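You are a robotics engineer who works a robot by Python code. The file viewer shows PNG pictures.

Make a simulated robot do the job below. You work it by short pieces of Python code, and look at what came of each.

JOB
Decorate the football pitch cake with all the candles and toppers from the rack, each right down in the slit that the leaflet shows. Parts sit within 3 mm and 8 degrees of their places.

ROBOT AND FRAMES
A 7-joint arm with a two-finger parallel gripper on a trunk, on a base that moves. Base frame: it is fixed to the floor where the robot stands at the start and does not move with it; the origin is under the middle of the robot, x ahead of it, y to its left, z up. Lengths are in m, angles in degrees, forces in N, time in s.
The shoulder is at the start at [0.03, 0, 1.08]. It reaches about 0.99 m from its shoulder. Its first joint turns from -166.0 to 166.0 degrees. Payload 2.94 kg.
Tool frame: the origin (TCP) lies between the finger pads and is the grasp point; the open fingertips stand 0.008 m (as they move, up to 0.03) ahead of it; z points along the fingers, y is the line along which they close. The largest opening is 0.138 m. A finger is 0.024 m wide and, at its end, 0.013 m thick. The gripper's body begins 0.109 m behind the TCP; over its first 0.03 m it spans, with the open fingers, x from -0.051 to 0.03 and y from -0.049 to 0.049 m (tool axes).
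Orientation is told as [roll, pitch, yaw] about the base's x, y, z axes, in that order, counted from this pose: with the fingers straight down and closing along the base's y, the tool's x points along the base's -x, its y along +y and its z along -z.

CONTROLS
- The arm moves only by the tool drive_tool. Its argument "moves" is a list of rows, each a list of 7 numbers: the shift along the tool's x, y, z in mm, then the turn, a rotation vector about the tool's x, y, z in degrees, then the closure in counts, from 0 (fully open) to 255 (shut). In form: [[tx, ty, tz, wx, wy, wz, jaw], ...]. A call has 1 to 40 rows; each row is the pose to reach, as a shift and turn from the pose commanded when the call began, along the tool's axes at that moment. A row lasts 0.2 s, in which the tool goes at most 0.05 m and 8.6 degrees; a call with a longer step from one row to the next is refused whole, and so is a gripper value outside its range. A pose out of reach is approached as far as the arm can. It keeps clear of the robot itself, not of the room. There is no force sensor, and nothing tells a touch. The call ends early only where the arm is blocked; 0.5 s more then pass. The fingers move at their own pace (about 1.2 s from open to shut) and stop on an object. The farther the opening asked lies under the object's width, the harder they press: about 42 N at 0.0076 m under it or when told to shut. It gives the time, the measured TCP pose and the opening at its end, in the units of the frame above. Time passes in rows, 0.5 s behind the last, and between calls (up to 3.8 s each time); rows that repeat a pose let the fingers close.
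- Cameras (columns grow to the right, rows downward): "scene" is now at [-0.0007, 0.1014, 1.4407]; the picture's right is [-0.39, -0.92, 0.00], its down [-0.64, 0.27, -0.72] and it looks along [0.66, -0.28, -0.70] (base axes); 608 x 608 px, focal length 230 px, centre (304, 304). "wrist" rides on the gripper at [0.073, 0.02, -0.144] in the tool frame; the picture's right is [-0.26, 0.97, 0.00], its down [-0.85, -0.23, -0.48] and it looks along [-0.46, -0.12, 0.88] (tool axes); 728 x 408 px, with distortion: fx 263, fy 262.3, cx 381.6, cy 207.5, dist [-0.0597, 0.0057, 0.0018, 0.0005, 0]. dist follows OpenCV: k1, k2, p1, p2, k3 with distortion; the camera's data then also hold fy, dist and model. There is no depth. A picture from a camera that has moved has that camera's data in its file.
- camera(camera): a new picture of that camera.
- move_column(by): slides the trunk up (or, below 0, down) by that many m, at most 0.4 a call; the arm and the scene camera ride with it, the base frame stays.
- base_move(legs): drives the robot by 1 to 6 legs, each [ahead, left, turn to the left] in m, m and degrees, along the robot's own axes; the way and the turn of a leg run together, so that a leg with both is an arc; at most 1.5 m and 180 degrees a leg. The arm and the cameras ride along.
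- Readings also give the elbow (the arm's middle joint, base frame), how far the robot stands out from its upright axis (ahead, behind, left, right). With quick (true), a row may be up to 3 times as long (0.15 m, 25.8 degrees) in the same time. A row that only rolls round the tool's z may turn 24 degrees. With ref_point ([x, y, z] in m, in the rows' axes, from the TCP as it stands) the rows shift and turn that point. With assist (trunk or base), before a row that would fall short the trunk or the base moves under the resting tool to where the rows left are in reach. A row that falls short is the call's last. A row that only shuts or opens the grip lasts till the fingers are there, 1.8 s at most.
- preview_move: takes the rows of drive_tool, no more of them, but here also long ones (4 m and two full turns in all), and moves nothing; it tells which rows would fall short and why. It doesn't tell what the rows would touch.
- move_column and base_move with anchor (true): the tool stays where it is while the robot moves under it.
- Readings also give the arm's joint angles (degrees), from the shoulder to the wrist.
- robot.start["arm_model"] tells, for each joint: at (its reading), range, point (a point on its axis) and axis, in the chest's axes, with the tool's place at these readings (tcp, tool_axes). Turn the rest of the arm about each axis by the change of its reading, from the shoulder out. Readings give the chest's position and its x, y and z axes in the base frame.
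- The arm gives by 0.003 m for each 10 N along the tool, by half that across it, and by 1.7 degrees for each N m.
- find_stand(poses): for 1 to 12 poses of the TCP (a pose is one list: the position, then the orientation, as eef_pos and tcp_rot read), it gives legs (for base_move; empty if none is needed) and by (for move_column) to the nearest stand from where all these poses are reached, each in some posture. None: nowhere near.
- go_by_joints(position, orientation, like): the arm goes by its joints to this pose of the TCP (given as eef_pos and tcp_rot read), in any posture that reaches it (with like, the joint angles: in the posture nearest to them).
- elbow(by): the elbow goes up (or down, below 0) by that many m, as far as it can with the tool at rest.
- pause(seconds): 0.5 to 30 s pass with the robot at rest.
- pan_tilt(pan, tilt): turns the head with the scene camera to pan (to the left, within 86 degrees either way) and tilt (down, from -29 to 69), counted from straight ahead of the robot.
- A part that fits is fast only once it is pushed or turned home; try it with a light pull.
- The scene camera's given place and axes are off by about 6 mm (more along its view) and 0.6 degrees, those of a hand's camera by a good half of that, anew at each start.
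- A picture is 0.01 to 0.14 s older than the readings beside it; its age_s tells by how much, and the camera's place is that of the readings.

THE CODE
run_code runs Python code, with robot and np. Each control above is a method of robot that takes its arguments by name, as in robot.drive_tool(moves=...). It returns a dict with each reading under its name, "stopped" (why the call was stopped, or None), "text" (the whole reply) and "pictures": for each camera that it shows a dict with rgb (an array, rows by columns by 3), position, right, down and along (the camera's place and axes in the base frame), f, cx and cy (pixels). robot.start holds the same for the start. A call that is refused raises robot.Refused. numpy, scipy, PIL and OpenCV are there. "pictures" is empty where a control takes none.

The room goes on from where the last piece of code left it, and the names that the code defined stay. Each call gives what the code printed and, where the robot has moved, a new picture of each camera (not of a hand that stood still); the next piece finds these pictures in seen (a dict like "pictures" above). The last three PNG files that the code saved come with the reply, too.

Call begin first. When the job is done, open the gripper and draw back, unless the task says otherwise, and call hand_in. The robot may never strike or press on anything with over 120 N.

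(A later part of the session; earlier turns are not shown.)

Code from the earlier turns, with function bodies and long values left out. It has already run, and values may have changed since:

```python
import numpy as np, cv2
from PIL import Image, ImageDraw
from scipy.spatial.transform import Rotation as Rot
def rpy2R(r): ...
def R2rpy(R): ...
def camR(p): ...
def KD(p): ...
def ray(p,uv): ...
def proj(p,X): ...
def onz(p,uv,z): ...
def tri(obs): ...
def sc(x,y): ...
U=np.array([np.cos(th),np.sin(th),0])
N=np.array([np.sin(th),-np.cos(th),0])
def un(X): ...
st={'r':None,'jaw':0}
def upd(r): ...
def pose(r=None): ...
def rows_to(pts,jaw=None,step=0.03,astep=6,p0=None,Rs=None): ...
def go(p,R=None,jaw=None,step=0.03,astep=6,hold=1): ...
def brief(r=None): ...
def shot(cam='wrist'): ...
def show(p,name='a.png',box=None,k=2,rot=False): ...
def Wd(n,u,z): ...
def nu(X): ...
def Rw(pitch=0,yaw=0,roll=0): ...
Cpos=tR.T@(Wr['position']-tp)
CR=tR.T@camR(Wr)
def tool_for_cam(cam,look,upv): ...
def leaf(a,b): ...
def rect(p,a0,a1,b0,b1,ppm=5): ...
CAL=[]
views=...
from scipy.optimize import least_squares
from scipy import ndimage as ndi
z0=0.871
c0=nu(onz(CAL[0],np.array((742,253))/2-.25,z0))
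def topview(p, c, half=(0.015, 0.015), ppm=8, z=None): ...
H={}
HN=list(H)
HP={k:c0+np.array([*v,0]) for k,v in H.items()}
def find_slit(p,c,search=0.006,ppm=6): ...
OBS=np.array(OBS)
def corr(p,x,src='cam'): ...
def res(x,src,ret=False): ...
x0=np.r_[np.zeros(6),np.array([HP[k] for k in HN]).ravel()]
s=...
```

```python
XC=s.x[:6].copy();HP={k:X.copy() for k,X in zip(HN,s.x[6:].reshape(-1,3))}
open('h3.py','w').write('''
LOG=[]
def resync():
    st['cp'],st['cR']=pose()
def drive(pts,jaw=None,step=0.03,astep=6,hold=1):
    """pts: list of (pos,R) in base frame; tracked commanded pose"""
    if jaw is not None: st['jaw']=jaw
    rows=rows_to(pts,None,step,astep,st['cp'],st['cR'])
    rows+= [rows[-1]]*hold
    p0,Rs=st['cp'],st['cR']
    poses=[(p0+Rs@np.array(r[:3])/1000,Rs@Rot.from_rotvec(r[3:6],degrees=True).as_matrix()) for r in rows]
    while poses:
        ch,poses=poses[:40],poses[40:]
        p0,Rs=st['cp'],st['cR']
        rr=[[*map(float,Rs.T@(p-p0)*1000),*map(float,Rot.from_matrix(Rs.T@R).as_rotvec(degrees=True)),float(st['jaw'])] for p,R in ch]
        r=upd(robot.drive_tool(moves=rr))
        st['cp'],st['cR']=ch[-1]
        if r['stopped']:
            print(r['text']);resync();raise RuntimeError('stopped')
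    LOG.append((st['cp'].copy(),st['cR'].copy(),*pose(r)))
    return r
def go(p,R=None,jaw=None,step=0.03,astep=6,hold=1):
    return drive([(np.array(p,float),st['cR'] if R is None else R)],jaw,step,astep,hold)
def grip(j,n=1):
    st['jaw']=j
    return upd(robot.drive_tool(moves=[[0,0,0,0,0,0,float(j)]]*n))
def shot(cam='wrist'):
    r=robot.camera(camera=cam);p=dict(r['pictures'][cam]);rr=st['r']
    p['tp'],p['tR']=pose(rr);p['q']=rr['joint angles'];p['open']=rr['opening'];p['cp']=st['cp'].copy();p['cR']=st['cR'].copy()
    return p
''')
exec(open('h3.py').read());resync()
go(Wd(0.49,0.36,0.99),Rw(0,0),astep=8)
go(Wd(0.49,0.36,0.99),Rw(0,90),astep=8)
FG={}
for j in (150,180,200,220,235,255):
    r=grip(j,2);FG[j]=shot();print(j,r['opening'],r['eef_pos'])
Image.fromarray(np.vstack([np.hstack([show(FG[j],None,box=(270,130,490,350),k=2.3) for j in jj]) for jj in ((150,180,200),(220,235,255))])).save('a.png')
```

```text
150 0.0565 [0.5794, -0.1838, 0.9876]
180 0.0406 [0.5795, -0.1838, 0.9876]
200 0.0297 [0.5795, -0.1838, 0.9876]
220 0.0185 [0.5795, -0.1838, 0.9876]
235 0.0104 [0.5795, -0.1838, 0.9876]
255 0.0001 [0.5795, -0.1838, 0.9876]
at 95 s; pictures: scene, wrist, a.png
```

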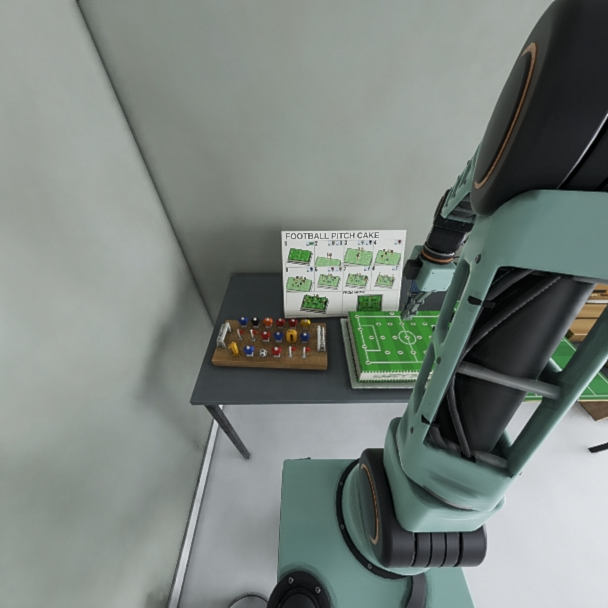

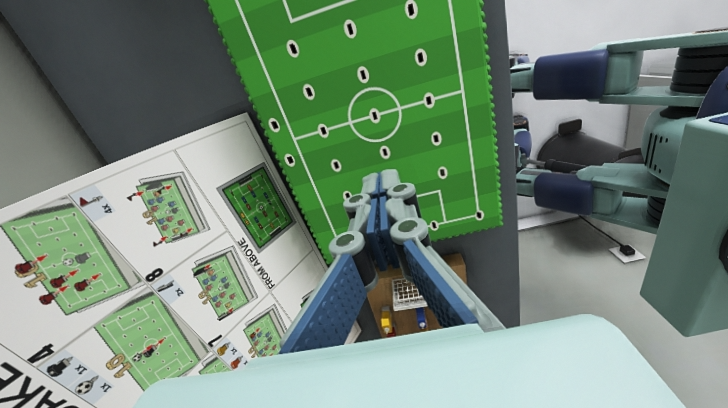

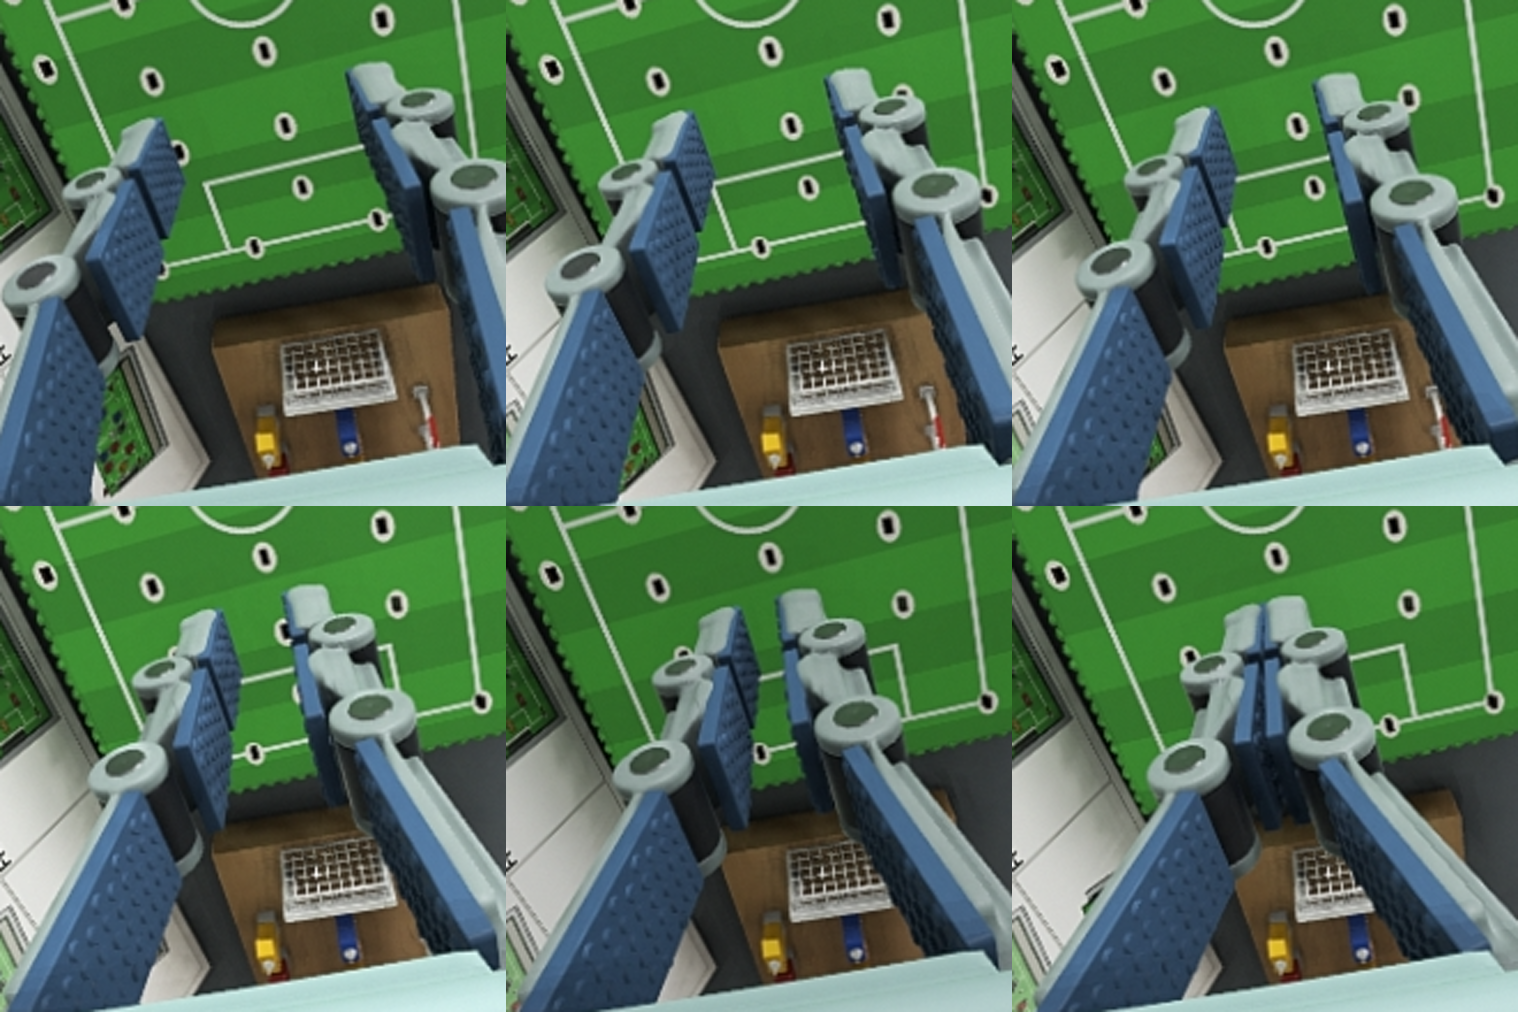

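```python
grip(200)
n0=len(CAL)
views=[(0.49,0.36,0.99,0,90,0),(0.54,0.40,0.95,0,90,0),(0.44,0.40,0.95,0,90,0),(0.44,0.28,0.94,0,90,0),(0.54,0.28,0.94,0,90,0),(0.585,0.34,0.95,0,90,0),(0.49,0.46,0.95,0,90,0),(0.49,0.52,1.0,0,90,0),(0.49,0.22,0.95,0,90,0),
(0.49,0.36,0.96,25,90,0),(0.49,0.33,0.96,-20,90,0),(0.49,0.33,0.96,0,60,0),(0.54,0.33,0.95,0,0,0),(0.52,0.33,0.96,25,0,0),(0.49,0.44,0.95,0,0,0),(0.49,0.22,0.95,0,0,0),(0.49,0.30,0.95,0,-50,0),(0.49,0.30,0.95,0,-90,0),(0.56,0.20,0.95,0,-90,0),(0.42,0.20,0.95,0,-90,0),(0.49,0.33,1.02,0,-90,0),(0.49,0.33,1.02,0,0,0)]
for n,u,z,pi,ya,ro in views:
    go(Wd(n,u,z),Rw(pi,ya,ro),hold=3);p=shot();CAL.append(p)
    print((nu(p['tp'])-[n,u,z])*1000,np.round(Rot.from_matrix(p['tR']@Rw(pi,ya,ro).T).as_rotvec(degrees=True),2),p['q'],st['r']['chest position'])
O2=[]
for i in range(n0,len(CAL)):
    p=CAL[i];k0=len(O2)
    for j,k in enumerate(HN):
        f=find_slit(corr(p,XC),HP[k])
        if f is not None: O2.append((i,j,*f[0],f[1]))
    print(i,len(O2)-k0,end='; ')
OBS=np.vstack([OBS,O2])
```

```text
[-1.3116  1.6439 -2.4   ] [-0.04 -0.28 -0.  ] [-0.1, 13.5, -24.8, 110.9, 6.9, 57.0, -118.1] [0.4578, 0.2504, 1.0796]
[-0.2893  2.1133 -2.2   ] [ 0.2 -0.1  0.1] [-4.9, 22.2, -23.6, 106.4, 11.0, 53.7, -113.9] [0.4579, 0.2504, 1.0794]
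[-1.5233 -0.2806 -1.6   ] [ 0.12 -0.16  0.1 ] [-4.9, 8.6, -25.3, 124.7, 5.1, 47.7, -113.9] [0.4578, 0.2504, 1.0794]
[-1.8436 -0.7833 -0.6   ] [ 0.26 -0.18  0.1 ] [10.5, 17.9, -27.9, 115.2, 11.0, 49.6, -134.7] [0.4578, 0.2503, 1.0794]
[-1.3749  1.9178  0.    ] [ 0.26 -0.18  0.1 ] [8.3, 29.6, -26.0, 97.4, 15.1, 56.6, -130.0] [0.457, 0.25, 1.0804]
[-1.9442  0.7383 -2.8   ] [ 0.2 -0.1  0.1] [2.1, 31.1, -24.1, 93.3, 14.3, 58.9, -120.9] [0.457, 0.2499, 1.0804]
[-3.1687 -0.4735  0.4   ] [ 0.12 -0.16  0.1 ] [-14.1, 13.1, -25.0, 118.7, 7.4, 49.7, -105.3] [0.4569, 0.25, 1.0803]
[2.2138 2.0465 0.4   ] [ 0.2 -0.1  0.1] [-20.9, 8.4, -21.8, 114.7, 3.9, 57.6, -93.1] [0.4569, 0.2499, 1.0803]
[-4.9693  4.4223 -2.2   ] [ 0.26 -0.18  0.1 ] [14.1, 27.5, -29.5, 99.9, 15.9, 57.0, -139.9] [0.4586, 0.2511, 1.0786]
[-1.8955  3.0542 -2.3   ] [ 0.03 -0.35 -0.22] [-31.1, 17.6, -41.9, 119.9, -18.4, 44.1, -86.0] [0.4587, 0.2512, 1.0789]
[-3.4037  0.444  -1.2   ] [ 0.08  0.05 -0.17] [12.5, 27.0, -29.2, 101.7, 29.5, 71.1, -144.5] [0.4586, 0.2511, 1.0786]
[-1.5328  2.1759  0.    ] [-0.18 -0.22  0.1 ] [-7.6, 20.2, -39.2, 110.8, 15.8, 54.2, -99.5] [0.4586, 0.2512, 1.0786]
[-2.732   0.1817 -1.5   ] [ 0.23 -0.32 -0.2 ] [-15.2, 32.3, -50.5, 102.0, 28.9, 59.7, -46.2] [0.4586, 0.2511, 1.0789]
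[-2.439   1.6083 -2.2   ] [ 0.35  0.03 -0.28] [-10.6, 46.9, -48.7, 81.3, 19.6, 87.5, -39.0] [0.4587, 0.2511, 1.0789]
[-2.1658  1.6409 -0.2   ] [ 0.16  0.12 -0.2 ] [-37.5, 20.5, -56.3, 117.7, 21.4, 52.8, -30.5] [0.4586, 0.2511, 1.0783]
[-1.1174  1.3871 -1.1   ] [ 0.18 -0.24  0.  ] [-0.3, 34.3, -50.6, 99.2, 30.0, 61.2, -60.6] [0.4586, 0.2511, 1.0784]
[-0.0553 -0.7438 -0.2   ] [-0.05 -0.19 -0.1 ] [-20.7, 34.6, -65.0, 108.1, 36.3, 61.1, -9.4] [0.4587, 0.2512, 1.0785]
[-1.5751  1.5908 -1.1   ] [-0.02 -0.14  0.1 ] [-24.8, 40.8, -73.1, 108.6, 43.7, 65.1, 24.5] [0.4587, 0.2512, 1.0788]
[-1.7603 -0.302  -1.    ] [-0.02 -0.14  0.1 ] [-2.8, 51.9, -64.0, 82.6, 47.3, 74.8, 24.9] [0.4588, 0.2505, 1.0799]
[-1.2355  1.7774 -1.7   ] [-0.1 -0.2  0.1] [-8.4, 40.7, -72.1, 107.7, 43.4, 65.2, 9.4] [0.4588, 0.2506, 1.0794]
[-4.6273  1.8235 -0.9   ] [-0.02 -0.14  0.1 ] [-35.2, 36.3, -82.9, 106.1, 38.1, 72.9, 30.7] [0.4589, 0.2506, 1.0797]
[-1.9656  1.7485 -1.4   ] [ 0.22  0.04 -0.1 ] [-25.5, 21.8, -62.1, 105.5, 21.1, 65.6, -44.2] [0.4589, 0.2506, 1.0795]
20 18; 21 16; 22 16; 23 21; 24 20; 25 18; 26 11; 27 7; 28 14; 29 21; 30 18; 31 18; 32 24; 33 23; 34 22; 35 24; 36 19; 37 19; 38 12; 39 11; 40 20; 41 23;
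at 138 s; pictures: scene, wrist
```

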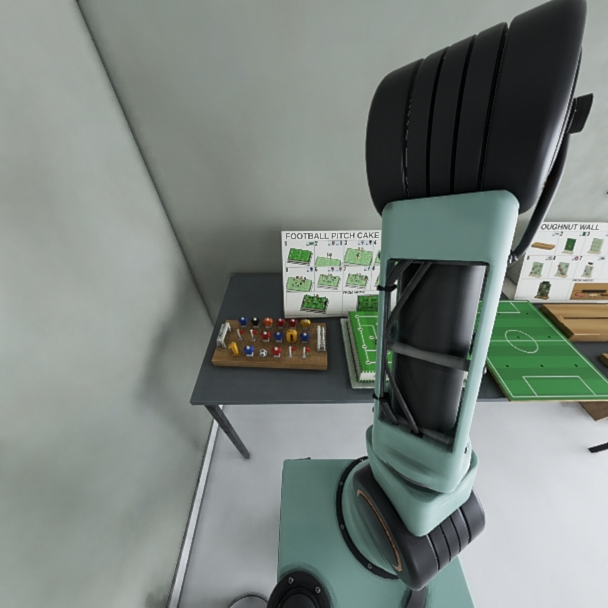

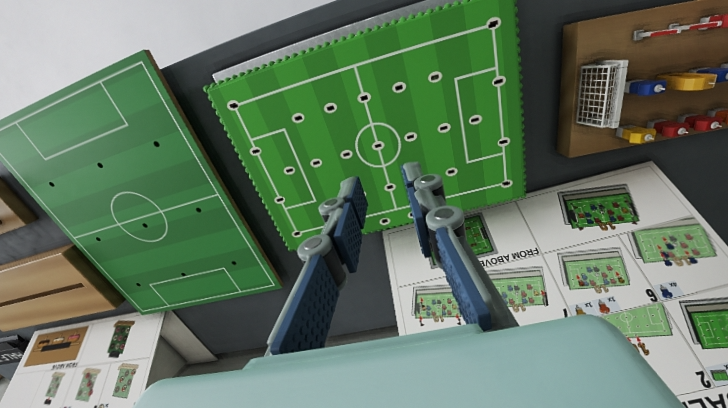

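```python
from scipy.sparse import lil_matrix
NV=len(CAL)
# nominal hand-eye: mean of reported camera in reported tool frame
Cn=np.mean([p['tR'].T@(p['position']-p['tp']) for p in CAL],0);CRn=Rot.from_matrix([p['tR'].T@camR(p) for p in CAL]).mean().as_matrix()
print(Cn,np.std([p['tR'].T@(p['position']-p['tp']) for p in CAL],0))
def tool_from_camread(p):
    R=camR(p)@CRn.T;return np.array(p['position'])-R@Cn,R
def mkcam(tp,tR,he,p=None,intr=None):
    R=tR@CRn@Rot.from_rotvec(he[3:6]).as_matrix()
    q=dict(p) if p is not None else {k:CAL[0][k] for k in ('f','fy','cx','cy','dist')}
    q['position']=tp+tR@(Cn+he[:3]);q['right'],q['down'],q['along']=R.T
    if intr is not None:
        q['f']=263.0*(1+intr[0]);q['fy']=262.3*(1+intr[0]);q['cx']=381.6+intr[1]*263;q['cy']=207.5+intr[2]*263
    return q
def W3(P): P=np.atleast_2d(P);return P[:,:1]*N+P[:,1:2]*U+P[:,2:]*np.array([0,0,1.])
def unpack(x):
    he=x[:6];intr=x[6:9];pl=x[9:12];P2=x[12:12+2*len(HN)].reshape(-1,2);V=x[12+2*len(HN):].reshape(-1,6)
    P=np.c_[P2,pl[0]+pl[1]*(P2[:,0]-0.489)+pl[2]*(P2[:,1]-0.325)]
    return he,intr,P,V
def resB(x,wi,ret=False):
    he,intr,P,V=unpack(x);PW=W3(P);out=[intr*wi,x[10:12]*1e3];im=[]
    for i,p in enumerate(CAL):
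        tp=p['tp']+V[i,:3];tR=Rot.from_rotvec(V[i,3:]).as_matrix()@p['tR']
        o=OBS[OBS[:,0]==i];e=proj(mkcam(tp,tR,he,p,intr),PW[o[:,1].astype(int)])-o[:,2:4];im.append(e)
        p2,R2=tool_from_camread(p)
        out+=[e.ravel()/0.12,V[i,:3]/0.0008,V[i,3:]/np.radians(0.08),(tp-p2)/0.0008,Rot.from_matrix(tR@R2.T).as_rotvec()/np.radians(0.08)]
    return im if ret else np.concatenate(out)
xb=np.r_[np.zeros(9),0.8737,0,0,np.array([HP[k][:2] for k in HN]).ravel(),np.zeros(6*NV)]
for wi in (1e2,1e6):
    sb=least_squares(resB,xb,args=(wi,),loss='soft_l1',f_scale=2,x_scale=1e-3,max_nfev=15);xb=sb.x
    he,intr,P,V=unpack(xb);im=np.concatenate(resB(xb,wi,True))
    print('he',he[:3]*1000,np.degrees(he[3:]),'intr',intr,'rms',im.std(0),xb[9:12],sb.cost)
    print('tcp read sd',V[:,:3].std(0)*1000,np.degrees(V[:,3:].std(0)))
J=sb.jac;print('sd',np.sqrt(np.diag(np.linalg.inv(J.T@J)))[:12]*1000)
for i in range(n0,NV):
    p=CAL[i];tp=p['tp']+V[i,:3];tR=Rot.from_rotvec(V[i,3:]).as_matrix()@p['tR']
    print(i,np.round(nu(tp-p['cp'])*1000,2),np.round(nu(Rot.from_matrix(tR@p['cR'].T).as_rotvec(degrees=True)),2),np.round(nu(V[i,:3])*1000,1),np.round(nu(tp-tool_from_camread(p)[0])*1000,1))
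```

```text
[ 0.0721  0.0196 -0.1434] [0.0011 0.0014 0.001 ]
he [ 0.7198 -0.5081 -2.1534] [ 0.154  -0.1961 -0.0906] intr [0.0005 0.0006 0.0005] rms [0.1935 0.1101] [0.8722 0.0004 0.0008] 1024.606607626104
tcp read sd [0.5592 0.6051 0.6021] [0.0068 0.0056 0.0154]
he [ 0.7888 -0.596  -2.0488] [ 0.1579 -0.2005 -0.0912] intr [ 0. -0.  0.] rms [0.1673 0.1115] [0.8722 0.0004 0.0008] 987.8405146726186
tcp read sd [0.5577 0.5968 0.6033] [0.0069 0.0057 0.0157]
sd [0.1326 0.1303 0.7553 0.2548 0.5466 0.9315 0.001  0.0229 0.0021 0.7263 0.3328 0.3333]
20 [-1.53  1.02 -1.38] [ 0.19 -0.2   0.  ] [-0.2 -0.6  1. ] [-0.6 -0.6  1. ]
21 [-0.1   2.34 -1.93] [0.2  0.1  0.09] [0.2 0.2 0.3] [ 0.6 -0.5 -0.5]
22 [-0.4  -0.03 -1.3 ] [ 0.2  -0.01  0.1 ] [1.1 0.3 0.3] [-1.3  0.3  1.3]
23 [-1.25 -0.66 -1.56] [0.29 0.1  0.1 ] [ 0.6  0.1 -1. ] [ 0.2  0.5 -0.3]
24 [-0.73  1.3  -0.39] [0.28 0.09 0.08] [ 0.6 -0.6 -0.4] [-1.2  1.4 -1.4]
25 [-1.83  0.57 -3.18] [0.19 0.09 0.08] [ 0.1 -0.2 -0.4] [-1.8  1.9  0.4]
26 [-2.63 -0.61  1.15] [ 0.2  -0.    0.09] [ 0.5 -0.1  0.7] [-0.9 -0.2  1.7]
27 [2.18 1.88 0.74] [0.2  0.1  0.09] [-0.  -0.2  0.3] [-1.5  0.5  0.5]
28 [-4.09  3.18 -2.21] [0.29 0.1  0.09] [ 0.9 -1.2 -0. ] [-0.6  0.2 -1.1]
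29 [-0.88  2.41 -2.02] [ 0.29 -0.19 -0.21] [ 1.  -0.6  0.3] [-0.8 -1.2  1.1]
30 [-1.82  0.05 -0.96] [-0.    0.08 -0.15] [ 1.6 -0.4  0.2] [-0.9  0.8  1. ]
31 [-1.41  0.64 -1.01] [ 0.06 -0.28  0.11] [ 0.1 -1.5 -1. ] [-0.7 -0.8  0.8]
32 [-2.43  0.87 -0.94] [ 0.39  0.   -0.18] [0.3 0.7 0.6] [-0.3  0.2  0.3]
33 [-1.72  1.12 -1.34] [ 0.18  0.3  -0.27] [ 0.7 -0.5  0.9] [-0.8 -1.7 -0.9]
34 [-1.93  1.56  0.46] [-0.01  0.21 -0.18] [ 0.2 -0.1  0.7] [-1.7 -0.5  0.5]
35 [-0.73  2.19 -1.83] [ 0.3   0.   -0.04] [ 0.4  0.8 -0.7] [ 0.3 -0.4  0.1]
36 [0.47 0.11 0.02] [ 0.14 -0.15 -0.09] [0.5 0.9 0.2] [-0.6  0.  -1.2]
37 [-0.96  1.27 -1.24] [ 0.1  -0.1   0.09] [ 0.6 -0.3 -0.1] [-1.5 -0.8  0.9]
38 [-1.52 -0.12 -0.9 ] [ 0.11 -0.1   0.11] [0.2 0.2 0.1] [-0.8  0.1  1.6]
39 [-0.64  1.01 -1.67] [ 0.1 -0.2  0.1] [ 0.6 -0.8  0. ] [-1.6 -1.  -0.2]
40 [-2.7   1.45 -1.11] [ 0.1  -0.12  0.1 ] [ 1.9 -0.4 -0.2] [-2.1 -0.1  0.6]
41 [-1.87  1.7  -0.78] [ 0.1   0.2  -0.07] [ 0.1 -0.   0.6] [-0.6 -1.  -0.4]
at 138 s; pictures: none, as the robot has not moved
```

```python
def gn(f,x,its=4,c=2.5,eps=1e-6):
    for it in range(its):
        r=f(x);J=np.stack([(f(x+eps*e)-r)/eps for e in np.eye(len(x))],1)
        for k in range(6):
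            rr=r if k==0 else r+J@dx
            w=1/np.sqrt(1+(rr/c)**2)
            dx=-np.linalg.lstsq(J*w[:,None],r*w,rcond=None)[0]
        x=x+dx
    Jw=J*w[:,None]
    return x,np.sqrt(np.diag(np.linalg.pinv(Jw.T@Jw)))
for wi in (1e2,1e6):
    xb,sd=gn(lambda x:resB(x,wi),xb,2)
    he,intr,P,V=unpack(xb);im=np.concatenate(resB(xb,wi,True))
    print('he',he[:3]*1000,np.degrees(he[3:]),'intr',intr*263,'rms',im.std(0),np.median(abs(im),0),xb[9:12])
    print('sd',sd[:12]*1000)
    print('tcp read sd',V[:,:3].std(0)*1000,np.degrees(V[:,3:].std(0)))
for i in range(n0,NV):
    p=CAL[i];tp=p['tp']+V[i,:3];tR=Rot.from_rotvec(V[i,3:]).as_matrix()@p['tR']
    print(i,np.round(nu(tp-p['cp'])*1000,2),np.round(nu(Rot.from_matrix(tR@p['cR'].T).as_rotvec(degrees=True)),2),np.round(nu(V[i,:3])*1000,1),np.round(nu(tp-tool_from_camread(p)[0])*1000,1))
for k,X in zip(HN,P): print(k,np.round((X-P[HN.index('m0')])*1000,2))
```

```text
he [ 0.4317 -0.2342 -2.1271] [ 0.3338 -0.46   -0.0843] intr [ 0.2109 -0.6237 -0.5879] rms [0.0535 0.0437] [0.0254 0.026 ] [ 0.8723  0.0002 -0.    ]
sd [0.156  0.1312 0.733  0.5937 0.5132 0.8726 1.0703 0.3043 0.6956 0.6718 0.3042 0.3007]
tcp read sd [0.5908 0.5788 0.5827] [0.0528 0.0479 0.0595]
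he [ 0.3214 -0.2243 -2.015 ] [ 0.344  -0.4527 -0.085 ] intr [ 0.     -0.5402 -0.5957] rms [0.0536 0.0438] [0.0259 0.0261] [ 0.8723  0.0001 -0.0001]
sd [0.1262 0.1271 0.7003 0.2879 0.5114 0.8727 0.001  0.2852 0.3417 0.6715 0.3027 0.299 ]
tcp read sd [0.5909 0.5795 0.5823] [0.053  0.0482 0.0598]
20 [-1.34  1.25 -1.46] [ 0.15 -0.13  0.02] [-0.  -0.4  0.9] [-0.4 -0.3  0.9]
21 [ 0.03  2.4  -2.04] [0.14 0.09 0.06] [0.3 0.3 0.2] [ 0.7 -0.5 -0.6]
22 [-0.07  0.23 -1.96] [ 0.18 -0.02  0.06] [ 1.4  0.5 -0.4] [-1.   0.5  0.6]
23 [-1.21 -0.38 -1.62] [0.22 0.08 0.05] [ 0.6  0.4 -1. ] [ 0.2  0.8 -0.4]
24 [-0.71  1.35  0.05] [0.18 0.08 0.05] [ 0.7 -0.6  0.1] [-1.2  1.5 -0.9]
25 [-1.81  0.46 -2.74] [0.14 0.05 0.05] [ 0.1 -0.3  0.1] [-1.7  1.8  0.8]
26 [-2.29 -0.5   0.72] [0.16 0.02 0.04] [ 0.9 -0.   0.3] [-0.5 -0.1  1.2]
27 [2.44 2.04 0.44] [0.16 0.05 0.  ] [ 0.2 -0.   0. ] [-1.2  0.7  0.2]
28 [-4.21  3.14 -1.59] [0.24 0.06 0.06] [ 0.8 -1.3  0.6] [-0.7  0.2 -0.5]
29 [-0.72  2.48 -2.15] [ 0.29 -0.15 -0.26] [ 1.2 -0.6  0.2] [-0.6 -1.1  1. ]
30 [-1.69  0.16 -1.17] [ 0.04  0.07 -0.05] [ 1.7 -0.3  0. ] [-0.7  0.9  0.8]
31 [-1.29  0.83 -1.17] [ 0.05 -0.26  0.14] [ 0.2 -1.3 -1.2] [-0.6 -0.6  0.6]
32 [-2.28  1.14 -1.18] [ 0.33 -0.02 -0.14] [0.5 1.  0.3] [-0.1  0.5  0.1]
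33 [-1.75  1.27 -1.25] [ 0.21  0.19 -0.27] [ 0.7 -0.3  1. ] [-0.9 -1.5 -0.9]
34 [-1.5   1.55 -0.06] [ 0.    0.28 -0.15] [ 0.7 -0.1  0.1] [-1.2 -0.5  0. ]
35 [-0.92  2.4  -1.37] [ 0.29 -0.03 -0.06] [ 0.2  1.  -0.3] [ 0.1 -0.2  0.5]
36 [0.64 0.3  0.08] [ 0.11 -0.18 -0.06] [0.7 1.  0.3] [-0.5  0.2 -1.1]
37 [-0.71  1.41 -1.21] [ 0.08 -0.08  0.08] [ 0.9 -0.2 -0.1] [-1.3 -0.7  1. ]
38 [-1.46 -0.14 -1.34] [ 0.14 -0.11  0.15] [ 0.3  0.2 -0.3] [-0.8  0.1  1.2]
39 [-0.47  1.18 -1.31] [ 0.11 -0.18  0.15] [ 0.8 -0.6  0.4] [-1.4 -0.8  0.2]
40 [-2.36  1.46 -1.45] [ 0.05 -0.13  0.13] [ 2.3 -0.4 -0.6] [-1.7 -0.1  0.2]
41 [-1.64  1.88 -0.92] [0.13 0.18 0.03] [0.3 0.1 0.5] [-0.4 -0.9 -0.5]
b-2 [52.31 74.76 -0.01]
b-1 [52.48 37.49 -0.  ]
b0 [52.63  0.23  0.01]
b1 [ 52.81 -37.17   0.01]
b2 [ 52.94 -74.44   0.02]
m-2 [-0.33 74.57 -0.01]
m-1 [-0.16 37.28 -0.01]
m0 [0. 0. 0.]
m1 [  0.17 -37.43   0.01]
m2 [  0.33 -74.72   0.01]
f-2 [-52.98  74.31  -0.02]
f-1 [-52.79  37.01  -0.01]
f0 [-52.62  -0.26  -0.01]
f1 [-52.45 -37.63   0.  ]
f2 [-52.29 -74.91   0.01]
m-3 [ -0.47 108.84  -0.02]
m3 [   0.48 -108.94    0.02]
one [97.02 19.03  0.01]
zero [ 97.17 -18.28   0.01]
cbL [ 84.33 137.48  -0.01]
cfL [-85.54 136.75  -0.03]
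gbL [ 31.79 137.3   -0.02]
gfL [-32.98 137.03  -0.02]
cbR [  85.52 -136.7     0.03]
cfR [ -84.28 -137.45    0.01]
gbR [  32.99 -137.      0.02]
gfR [ -31.77 -137.28    0.02]
at 138 s; pictures: none, as the robot has not moved
```

```python
HE=he.copy();INTR=intr.copy();HP={k:X.copy() for k,X in zip(HN,P)};ZC=float(xb[9])
open('h4.py','w').write('''
def readpose(p):
    p2,R2=tool_from_camread(p)
    return (p['tp']+p2)/2,Rot.from_matrix([p['tR'],R2]).mean().as_matrix()
def cam(p,tp=None,tR=None):
    if tp is None: tp,tR=(p['ep'],p['eR']) if 'ep' in p else readpose(p)
    return mkcam(tp,tR,HE,p,INTR)
def pnp(p,PW,uv,sig=0.08,init=None):
    tp0,tR0=readpose(p)
    def f(v):
        tR=Rot.from_rotvec(v[3:]).as_matrix()@tR0
        e=(proj(cam(p,tp0+v[:3],tR),PW)-uv)/np.reshape(sig,(-1,1))
        return np.r_[e.ravel(),v[:3]/0.0006,v[3:]/np.radians(0.06)]
    v,sd=gn(f,np.zeros(6),3,c=2.0)
    p['ep']=tp0+v[:3];p['eR']=Rot.from_rotvec(v[3:]).as_matrix()@tR0
    e=proj(cam(p),PW)-uv
    return e,sd
def locate(p,skip=(),verbose=False):
    PW=[];uv=[];nm=[]
    c=cam(p)
    for k in HN:
        if k in skip: continue
        f=find_slit(c,HP[k])
        if f is not None and np.linalg.norm(f[0]-proj(c,Wd(*HP[k])))<5: PW.append(Wd(*HP[k]));uv.append(f[0]);nm.append(k)
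    p['nlm']=len(PW)
    if len(PW)<2:
        p['ep'],p['eR']=readpose(p);p['sd']=np.full(3,6e-4);return p
    e,sd=pnp(p,np.array(PW),np.array(uv));p['sd']=sd[:3];p['err']=dict(zip(nm,np.round(np.linalg.norm(e,axis=1),2)))
    if verbose: print('slits',len(PW),'med px',np.round(np.median(np.linalg.norm(e,axis=1)),3),'max',np.round(np.abs(e).max(),2),'sd mm',np.round(sd[:3]*1000,2))
    return p
''')
exec(open('h4.py').read())
r=upd(robot.elbow(by=0.15));brief();print(r['elbow'],nu(pose()[0]-st['cp']))
grip(0)
RV=[]
views=[(0.52,0.58,0.97,0,0,0),(0.52,0.66,1.02,10,0,0),(0.47,0.64,0.95,-25,0,0),(0.52,0.72,0.94,0,10,0),(0.54,0.84,0.94,10,15,0),(0.45,0.82,0.93,-30,15,0),(0.50,0.70,0.95,0,90,0),(0.50,0.82,0.95,0,90,0),(0.50,0.92,0.95,0,90,0)]
for n,u,z,pi,ya,ro in views:
    go(Wd(n,u,z),Rw(pi,ya,ro),hold=3);p=locate(shot(),verbose=True);RV.append(p)
    print(np.round((nu(p['ep'])-[n,u,z])*1000,1),p['q'])
show(RV[1],'a.png');show(RV[7],'b.png');
```

```text
139.6 [0.5546, -0.2009, 1.0186] [0.0, 0.2, -54.3] 0.0297 [2.2, 13.5, -26.4, 105.7, 6.6, 62.6, -31.3]
[0.5239, 0.1201, 1.4218] [-0.0021  0.0014 -0.0014]
slits 25 med px 0.048 max 0.11 sd mm [0.06 0.07 0.15]
[-1.9  2.8  1.2] [-20.7, 14.9, -13.5, 111.2, 4.3, 54.5, 5.0]
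slits 26 med px 0.045 max 0.09 sd mm [0.1  0.11 0.21]
[ 0.2  1.4 -1.2] [-25.0, 21.1, -10.0, 94.2, 6.5, 74.7, 13.0]
slits 21 med px 0.066 max 0.14 sd mm [0.07 0.11 0.14]
[ 0.5  1.3 -1. ] [-108.4, 35.1, -97.5, 139.6, 60.1, 32.5, -31.7]
slits 12 med px 0.051 max 0.14 sd mm [0.14 0.12 0.21]
[-0.2  0.7  0.2] [-76.5, 45.5, -72.7, 104.5, 47.4, 67.8, -22.3]
slits 2 med px 0.021 max 0.02 sd mm [0.43 0.42 0.39]
[2.2 4.3 1.4] [-67.3, 57.4, -63.2, 73.3, 48.7, 87.9, -8.5]
[0.5 1.5 1.3] [-81.7, 14.4, -34.1, 130.5, -35.2, 15.0, 67.3]
[ 0.8  1.8 -0. ] [-21.8, 18.6, 3.3, 109.2, -1.0, 52.4, -64.7]
[0.4 2.1 1.3] [-32.2, 27.0, 6.4, 96.0, -3.1, 57.2, -50.5]
[-0.7  3.   0.4] [-40.3, 36.9, 7.6, 79.7, -4.8, 63.7, -41.5]
at 162 s; pictures: scene, wrist, a.png, b.png
```

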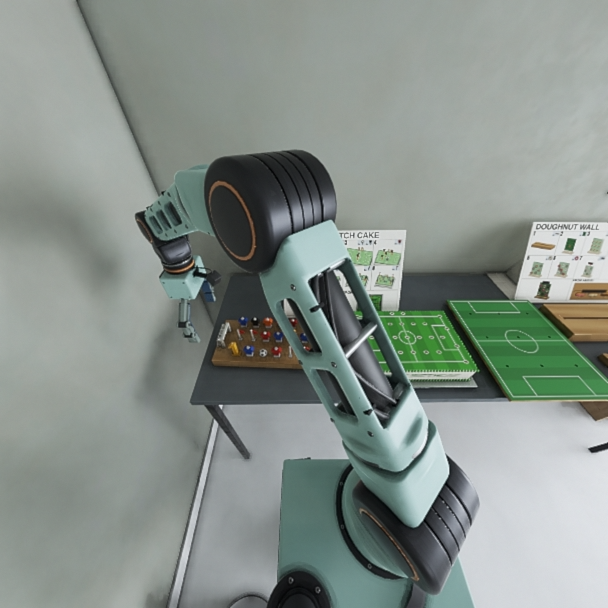

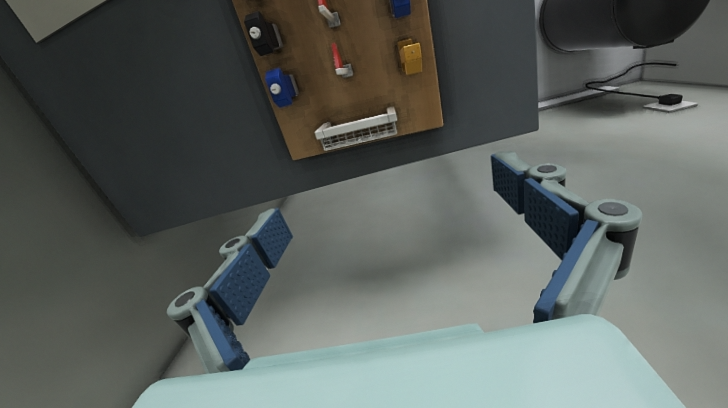

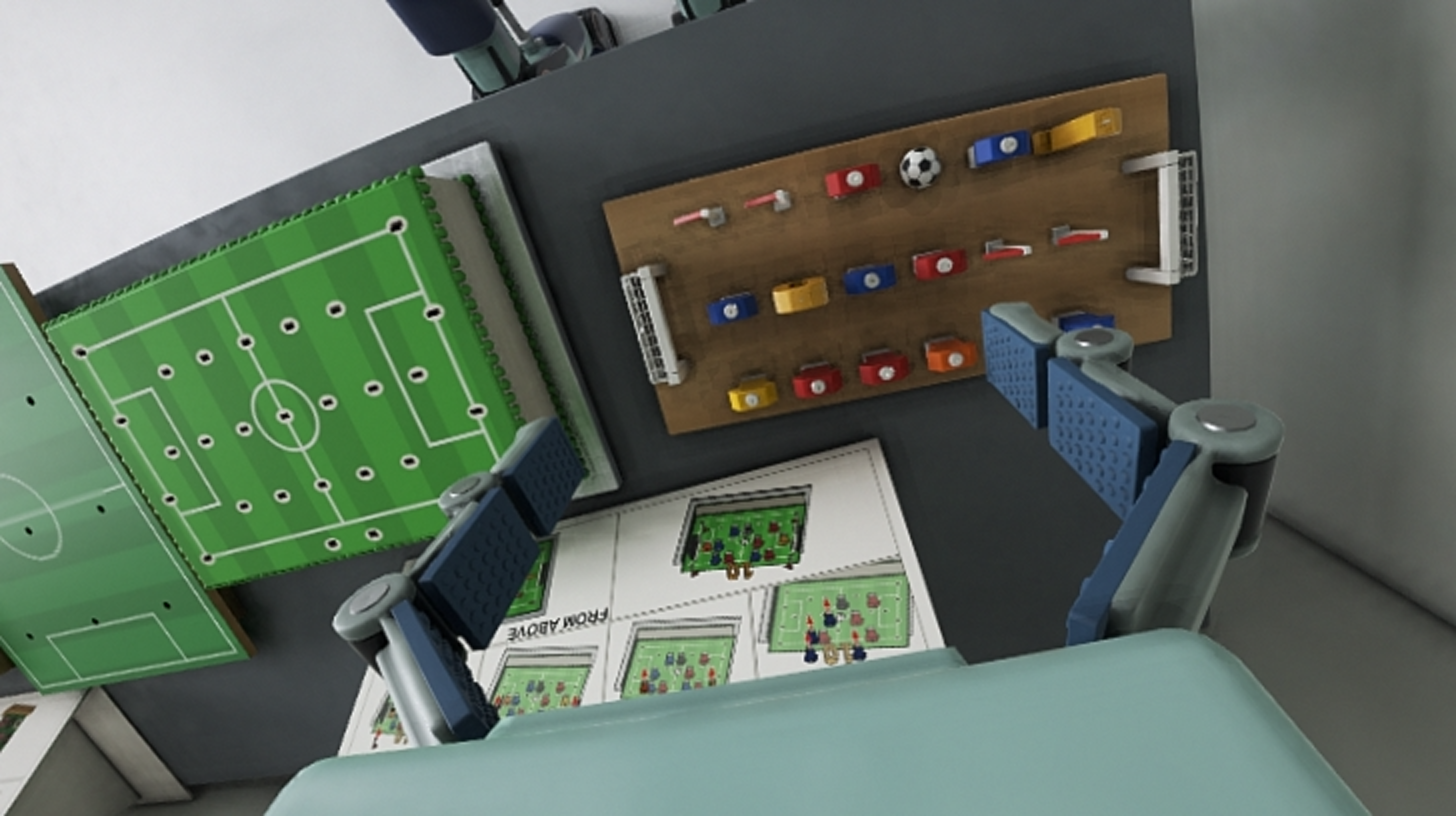

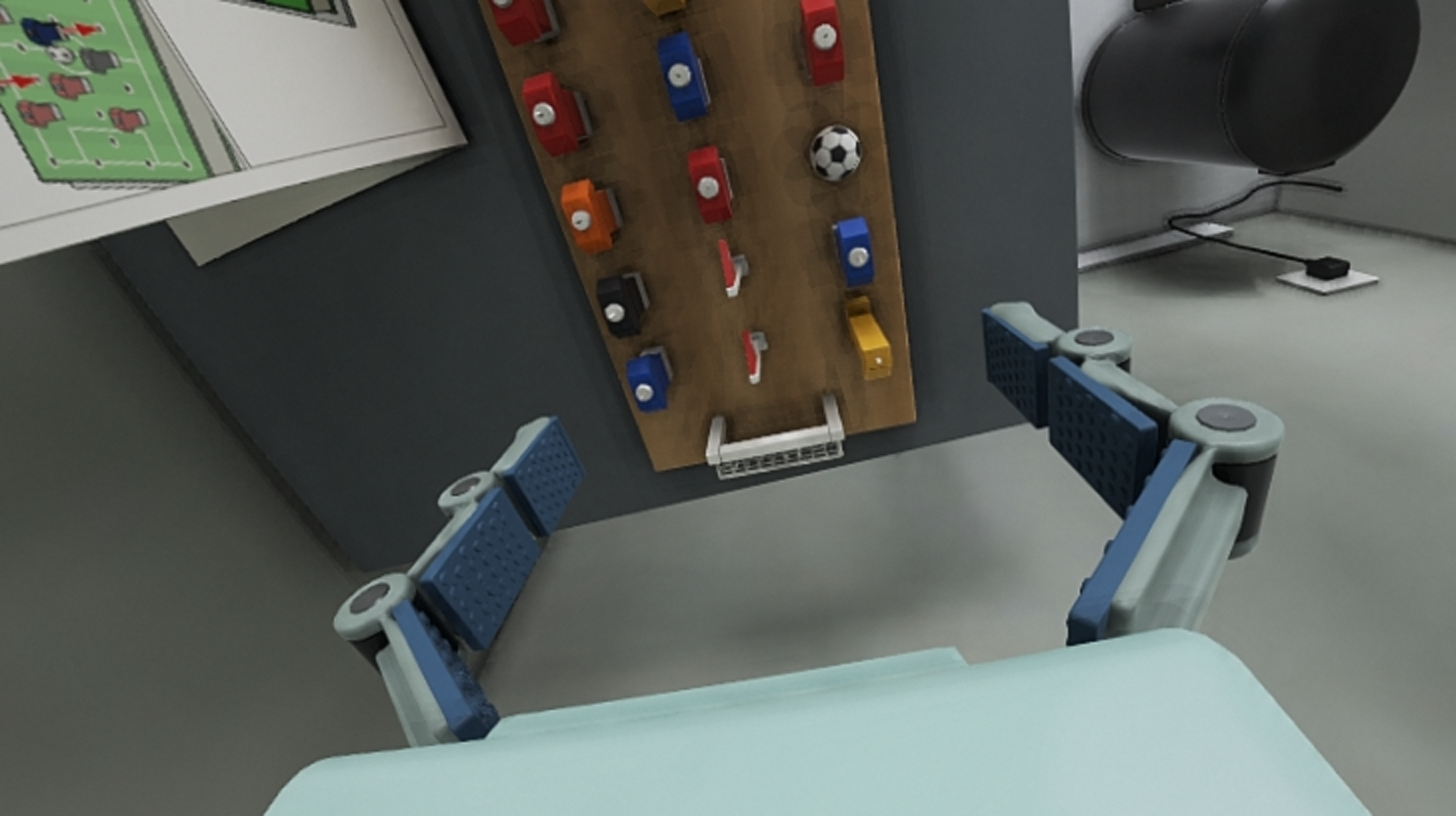

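```python
go(Wd(0.50,0.72,0.98),Rw(0,90))
C=[cam(p) for p in RV]
def h2(x,y): return (x/2-.25,y/2-.25)
for n,a,b in [('cornerFL',h2(1166,73),h2(916,421)),('cornerBL',h2(1171,338),h2(655,471)),('blueF',h2(1008,145),h2(858,257)),('redF',h2(855,179),h2(825,36)),('redM',h2(944,264),h2(708,187)),('orange',h2(955,358),h2(581,219)),('ball',h2(920,167),h2(835,153)),('one',h2(1107,122),h2(877,360)),('flag',h2(1105,234),h2(752,379))]:
    X,e=tri([(C[1],a),(C[7],b)]);print(n,nu(X),e)
show(RV[2],'a.png',box=(250,40,700,290),k=3.3,rot=True);show(RV[5],'b.png',box=(100,20,550,270),k=3.3,rot=True);
```

```text
cornerFL [0.436  0.9142 0.8304] [0.36, 0.29]
cornerBL [0.5968 0.9104 0.8248] [0.03, 0.03]
blueF [0.455  0.805  0.8644] [0.35, 0.39]
redF [0.4515 0.7218 0.8684] [0.41, 0.57]
redM [0.5083 0.7605 0.8661] [0.08, 0.11]
orange [0.5632 0.7575 0.8672] [0.16, 0.23]
ball [0.453  0.7631 0.8411] [0.04, 0.05]
one [0.4578 0.8443 0.888 ] [0.1, 0.1]
flag [0.5122 0.8412 0.8822] [0.36, 0.42]
at 164 s; pictures: scene, wrist, a.png, b.png
```

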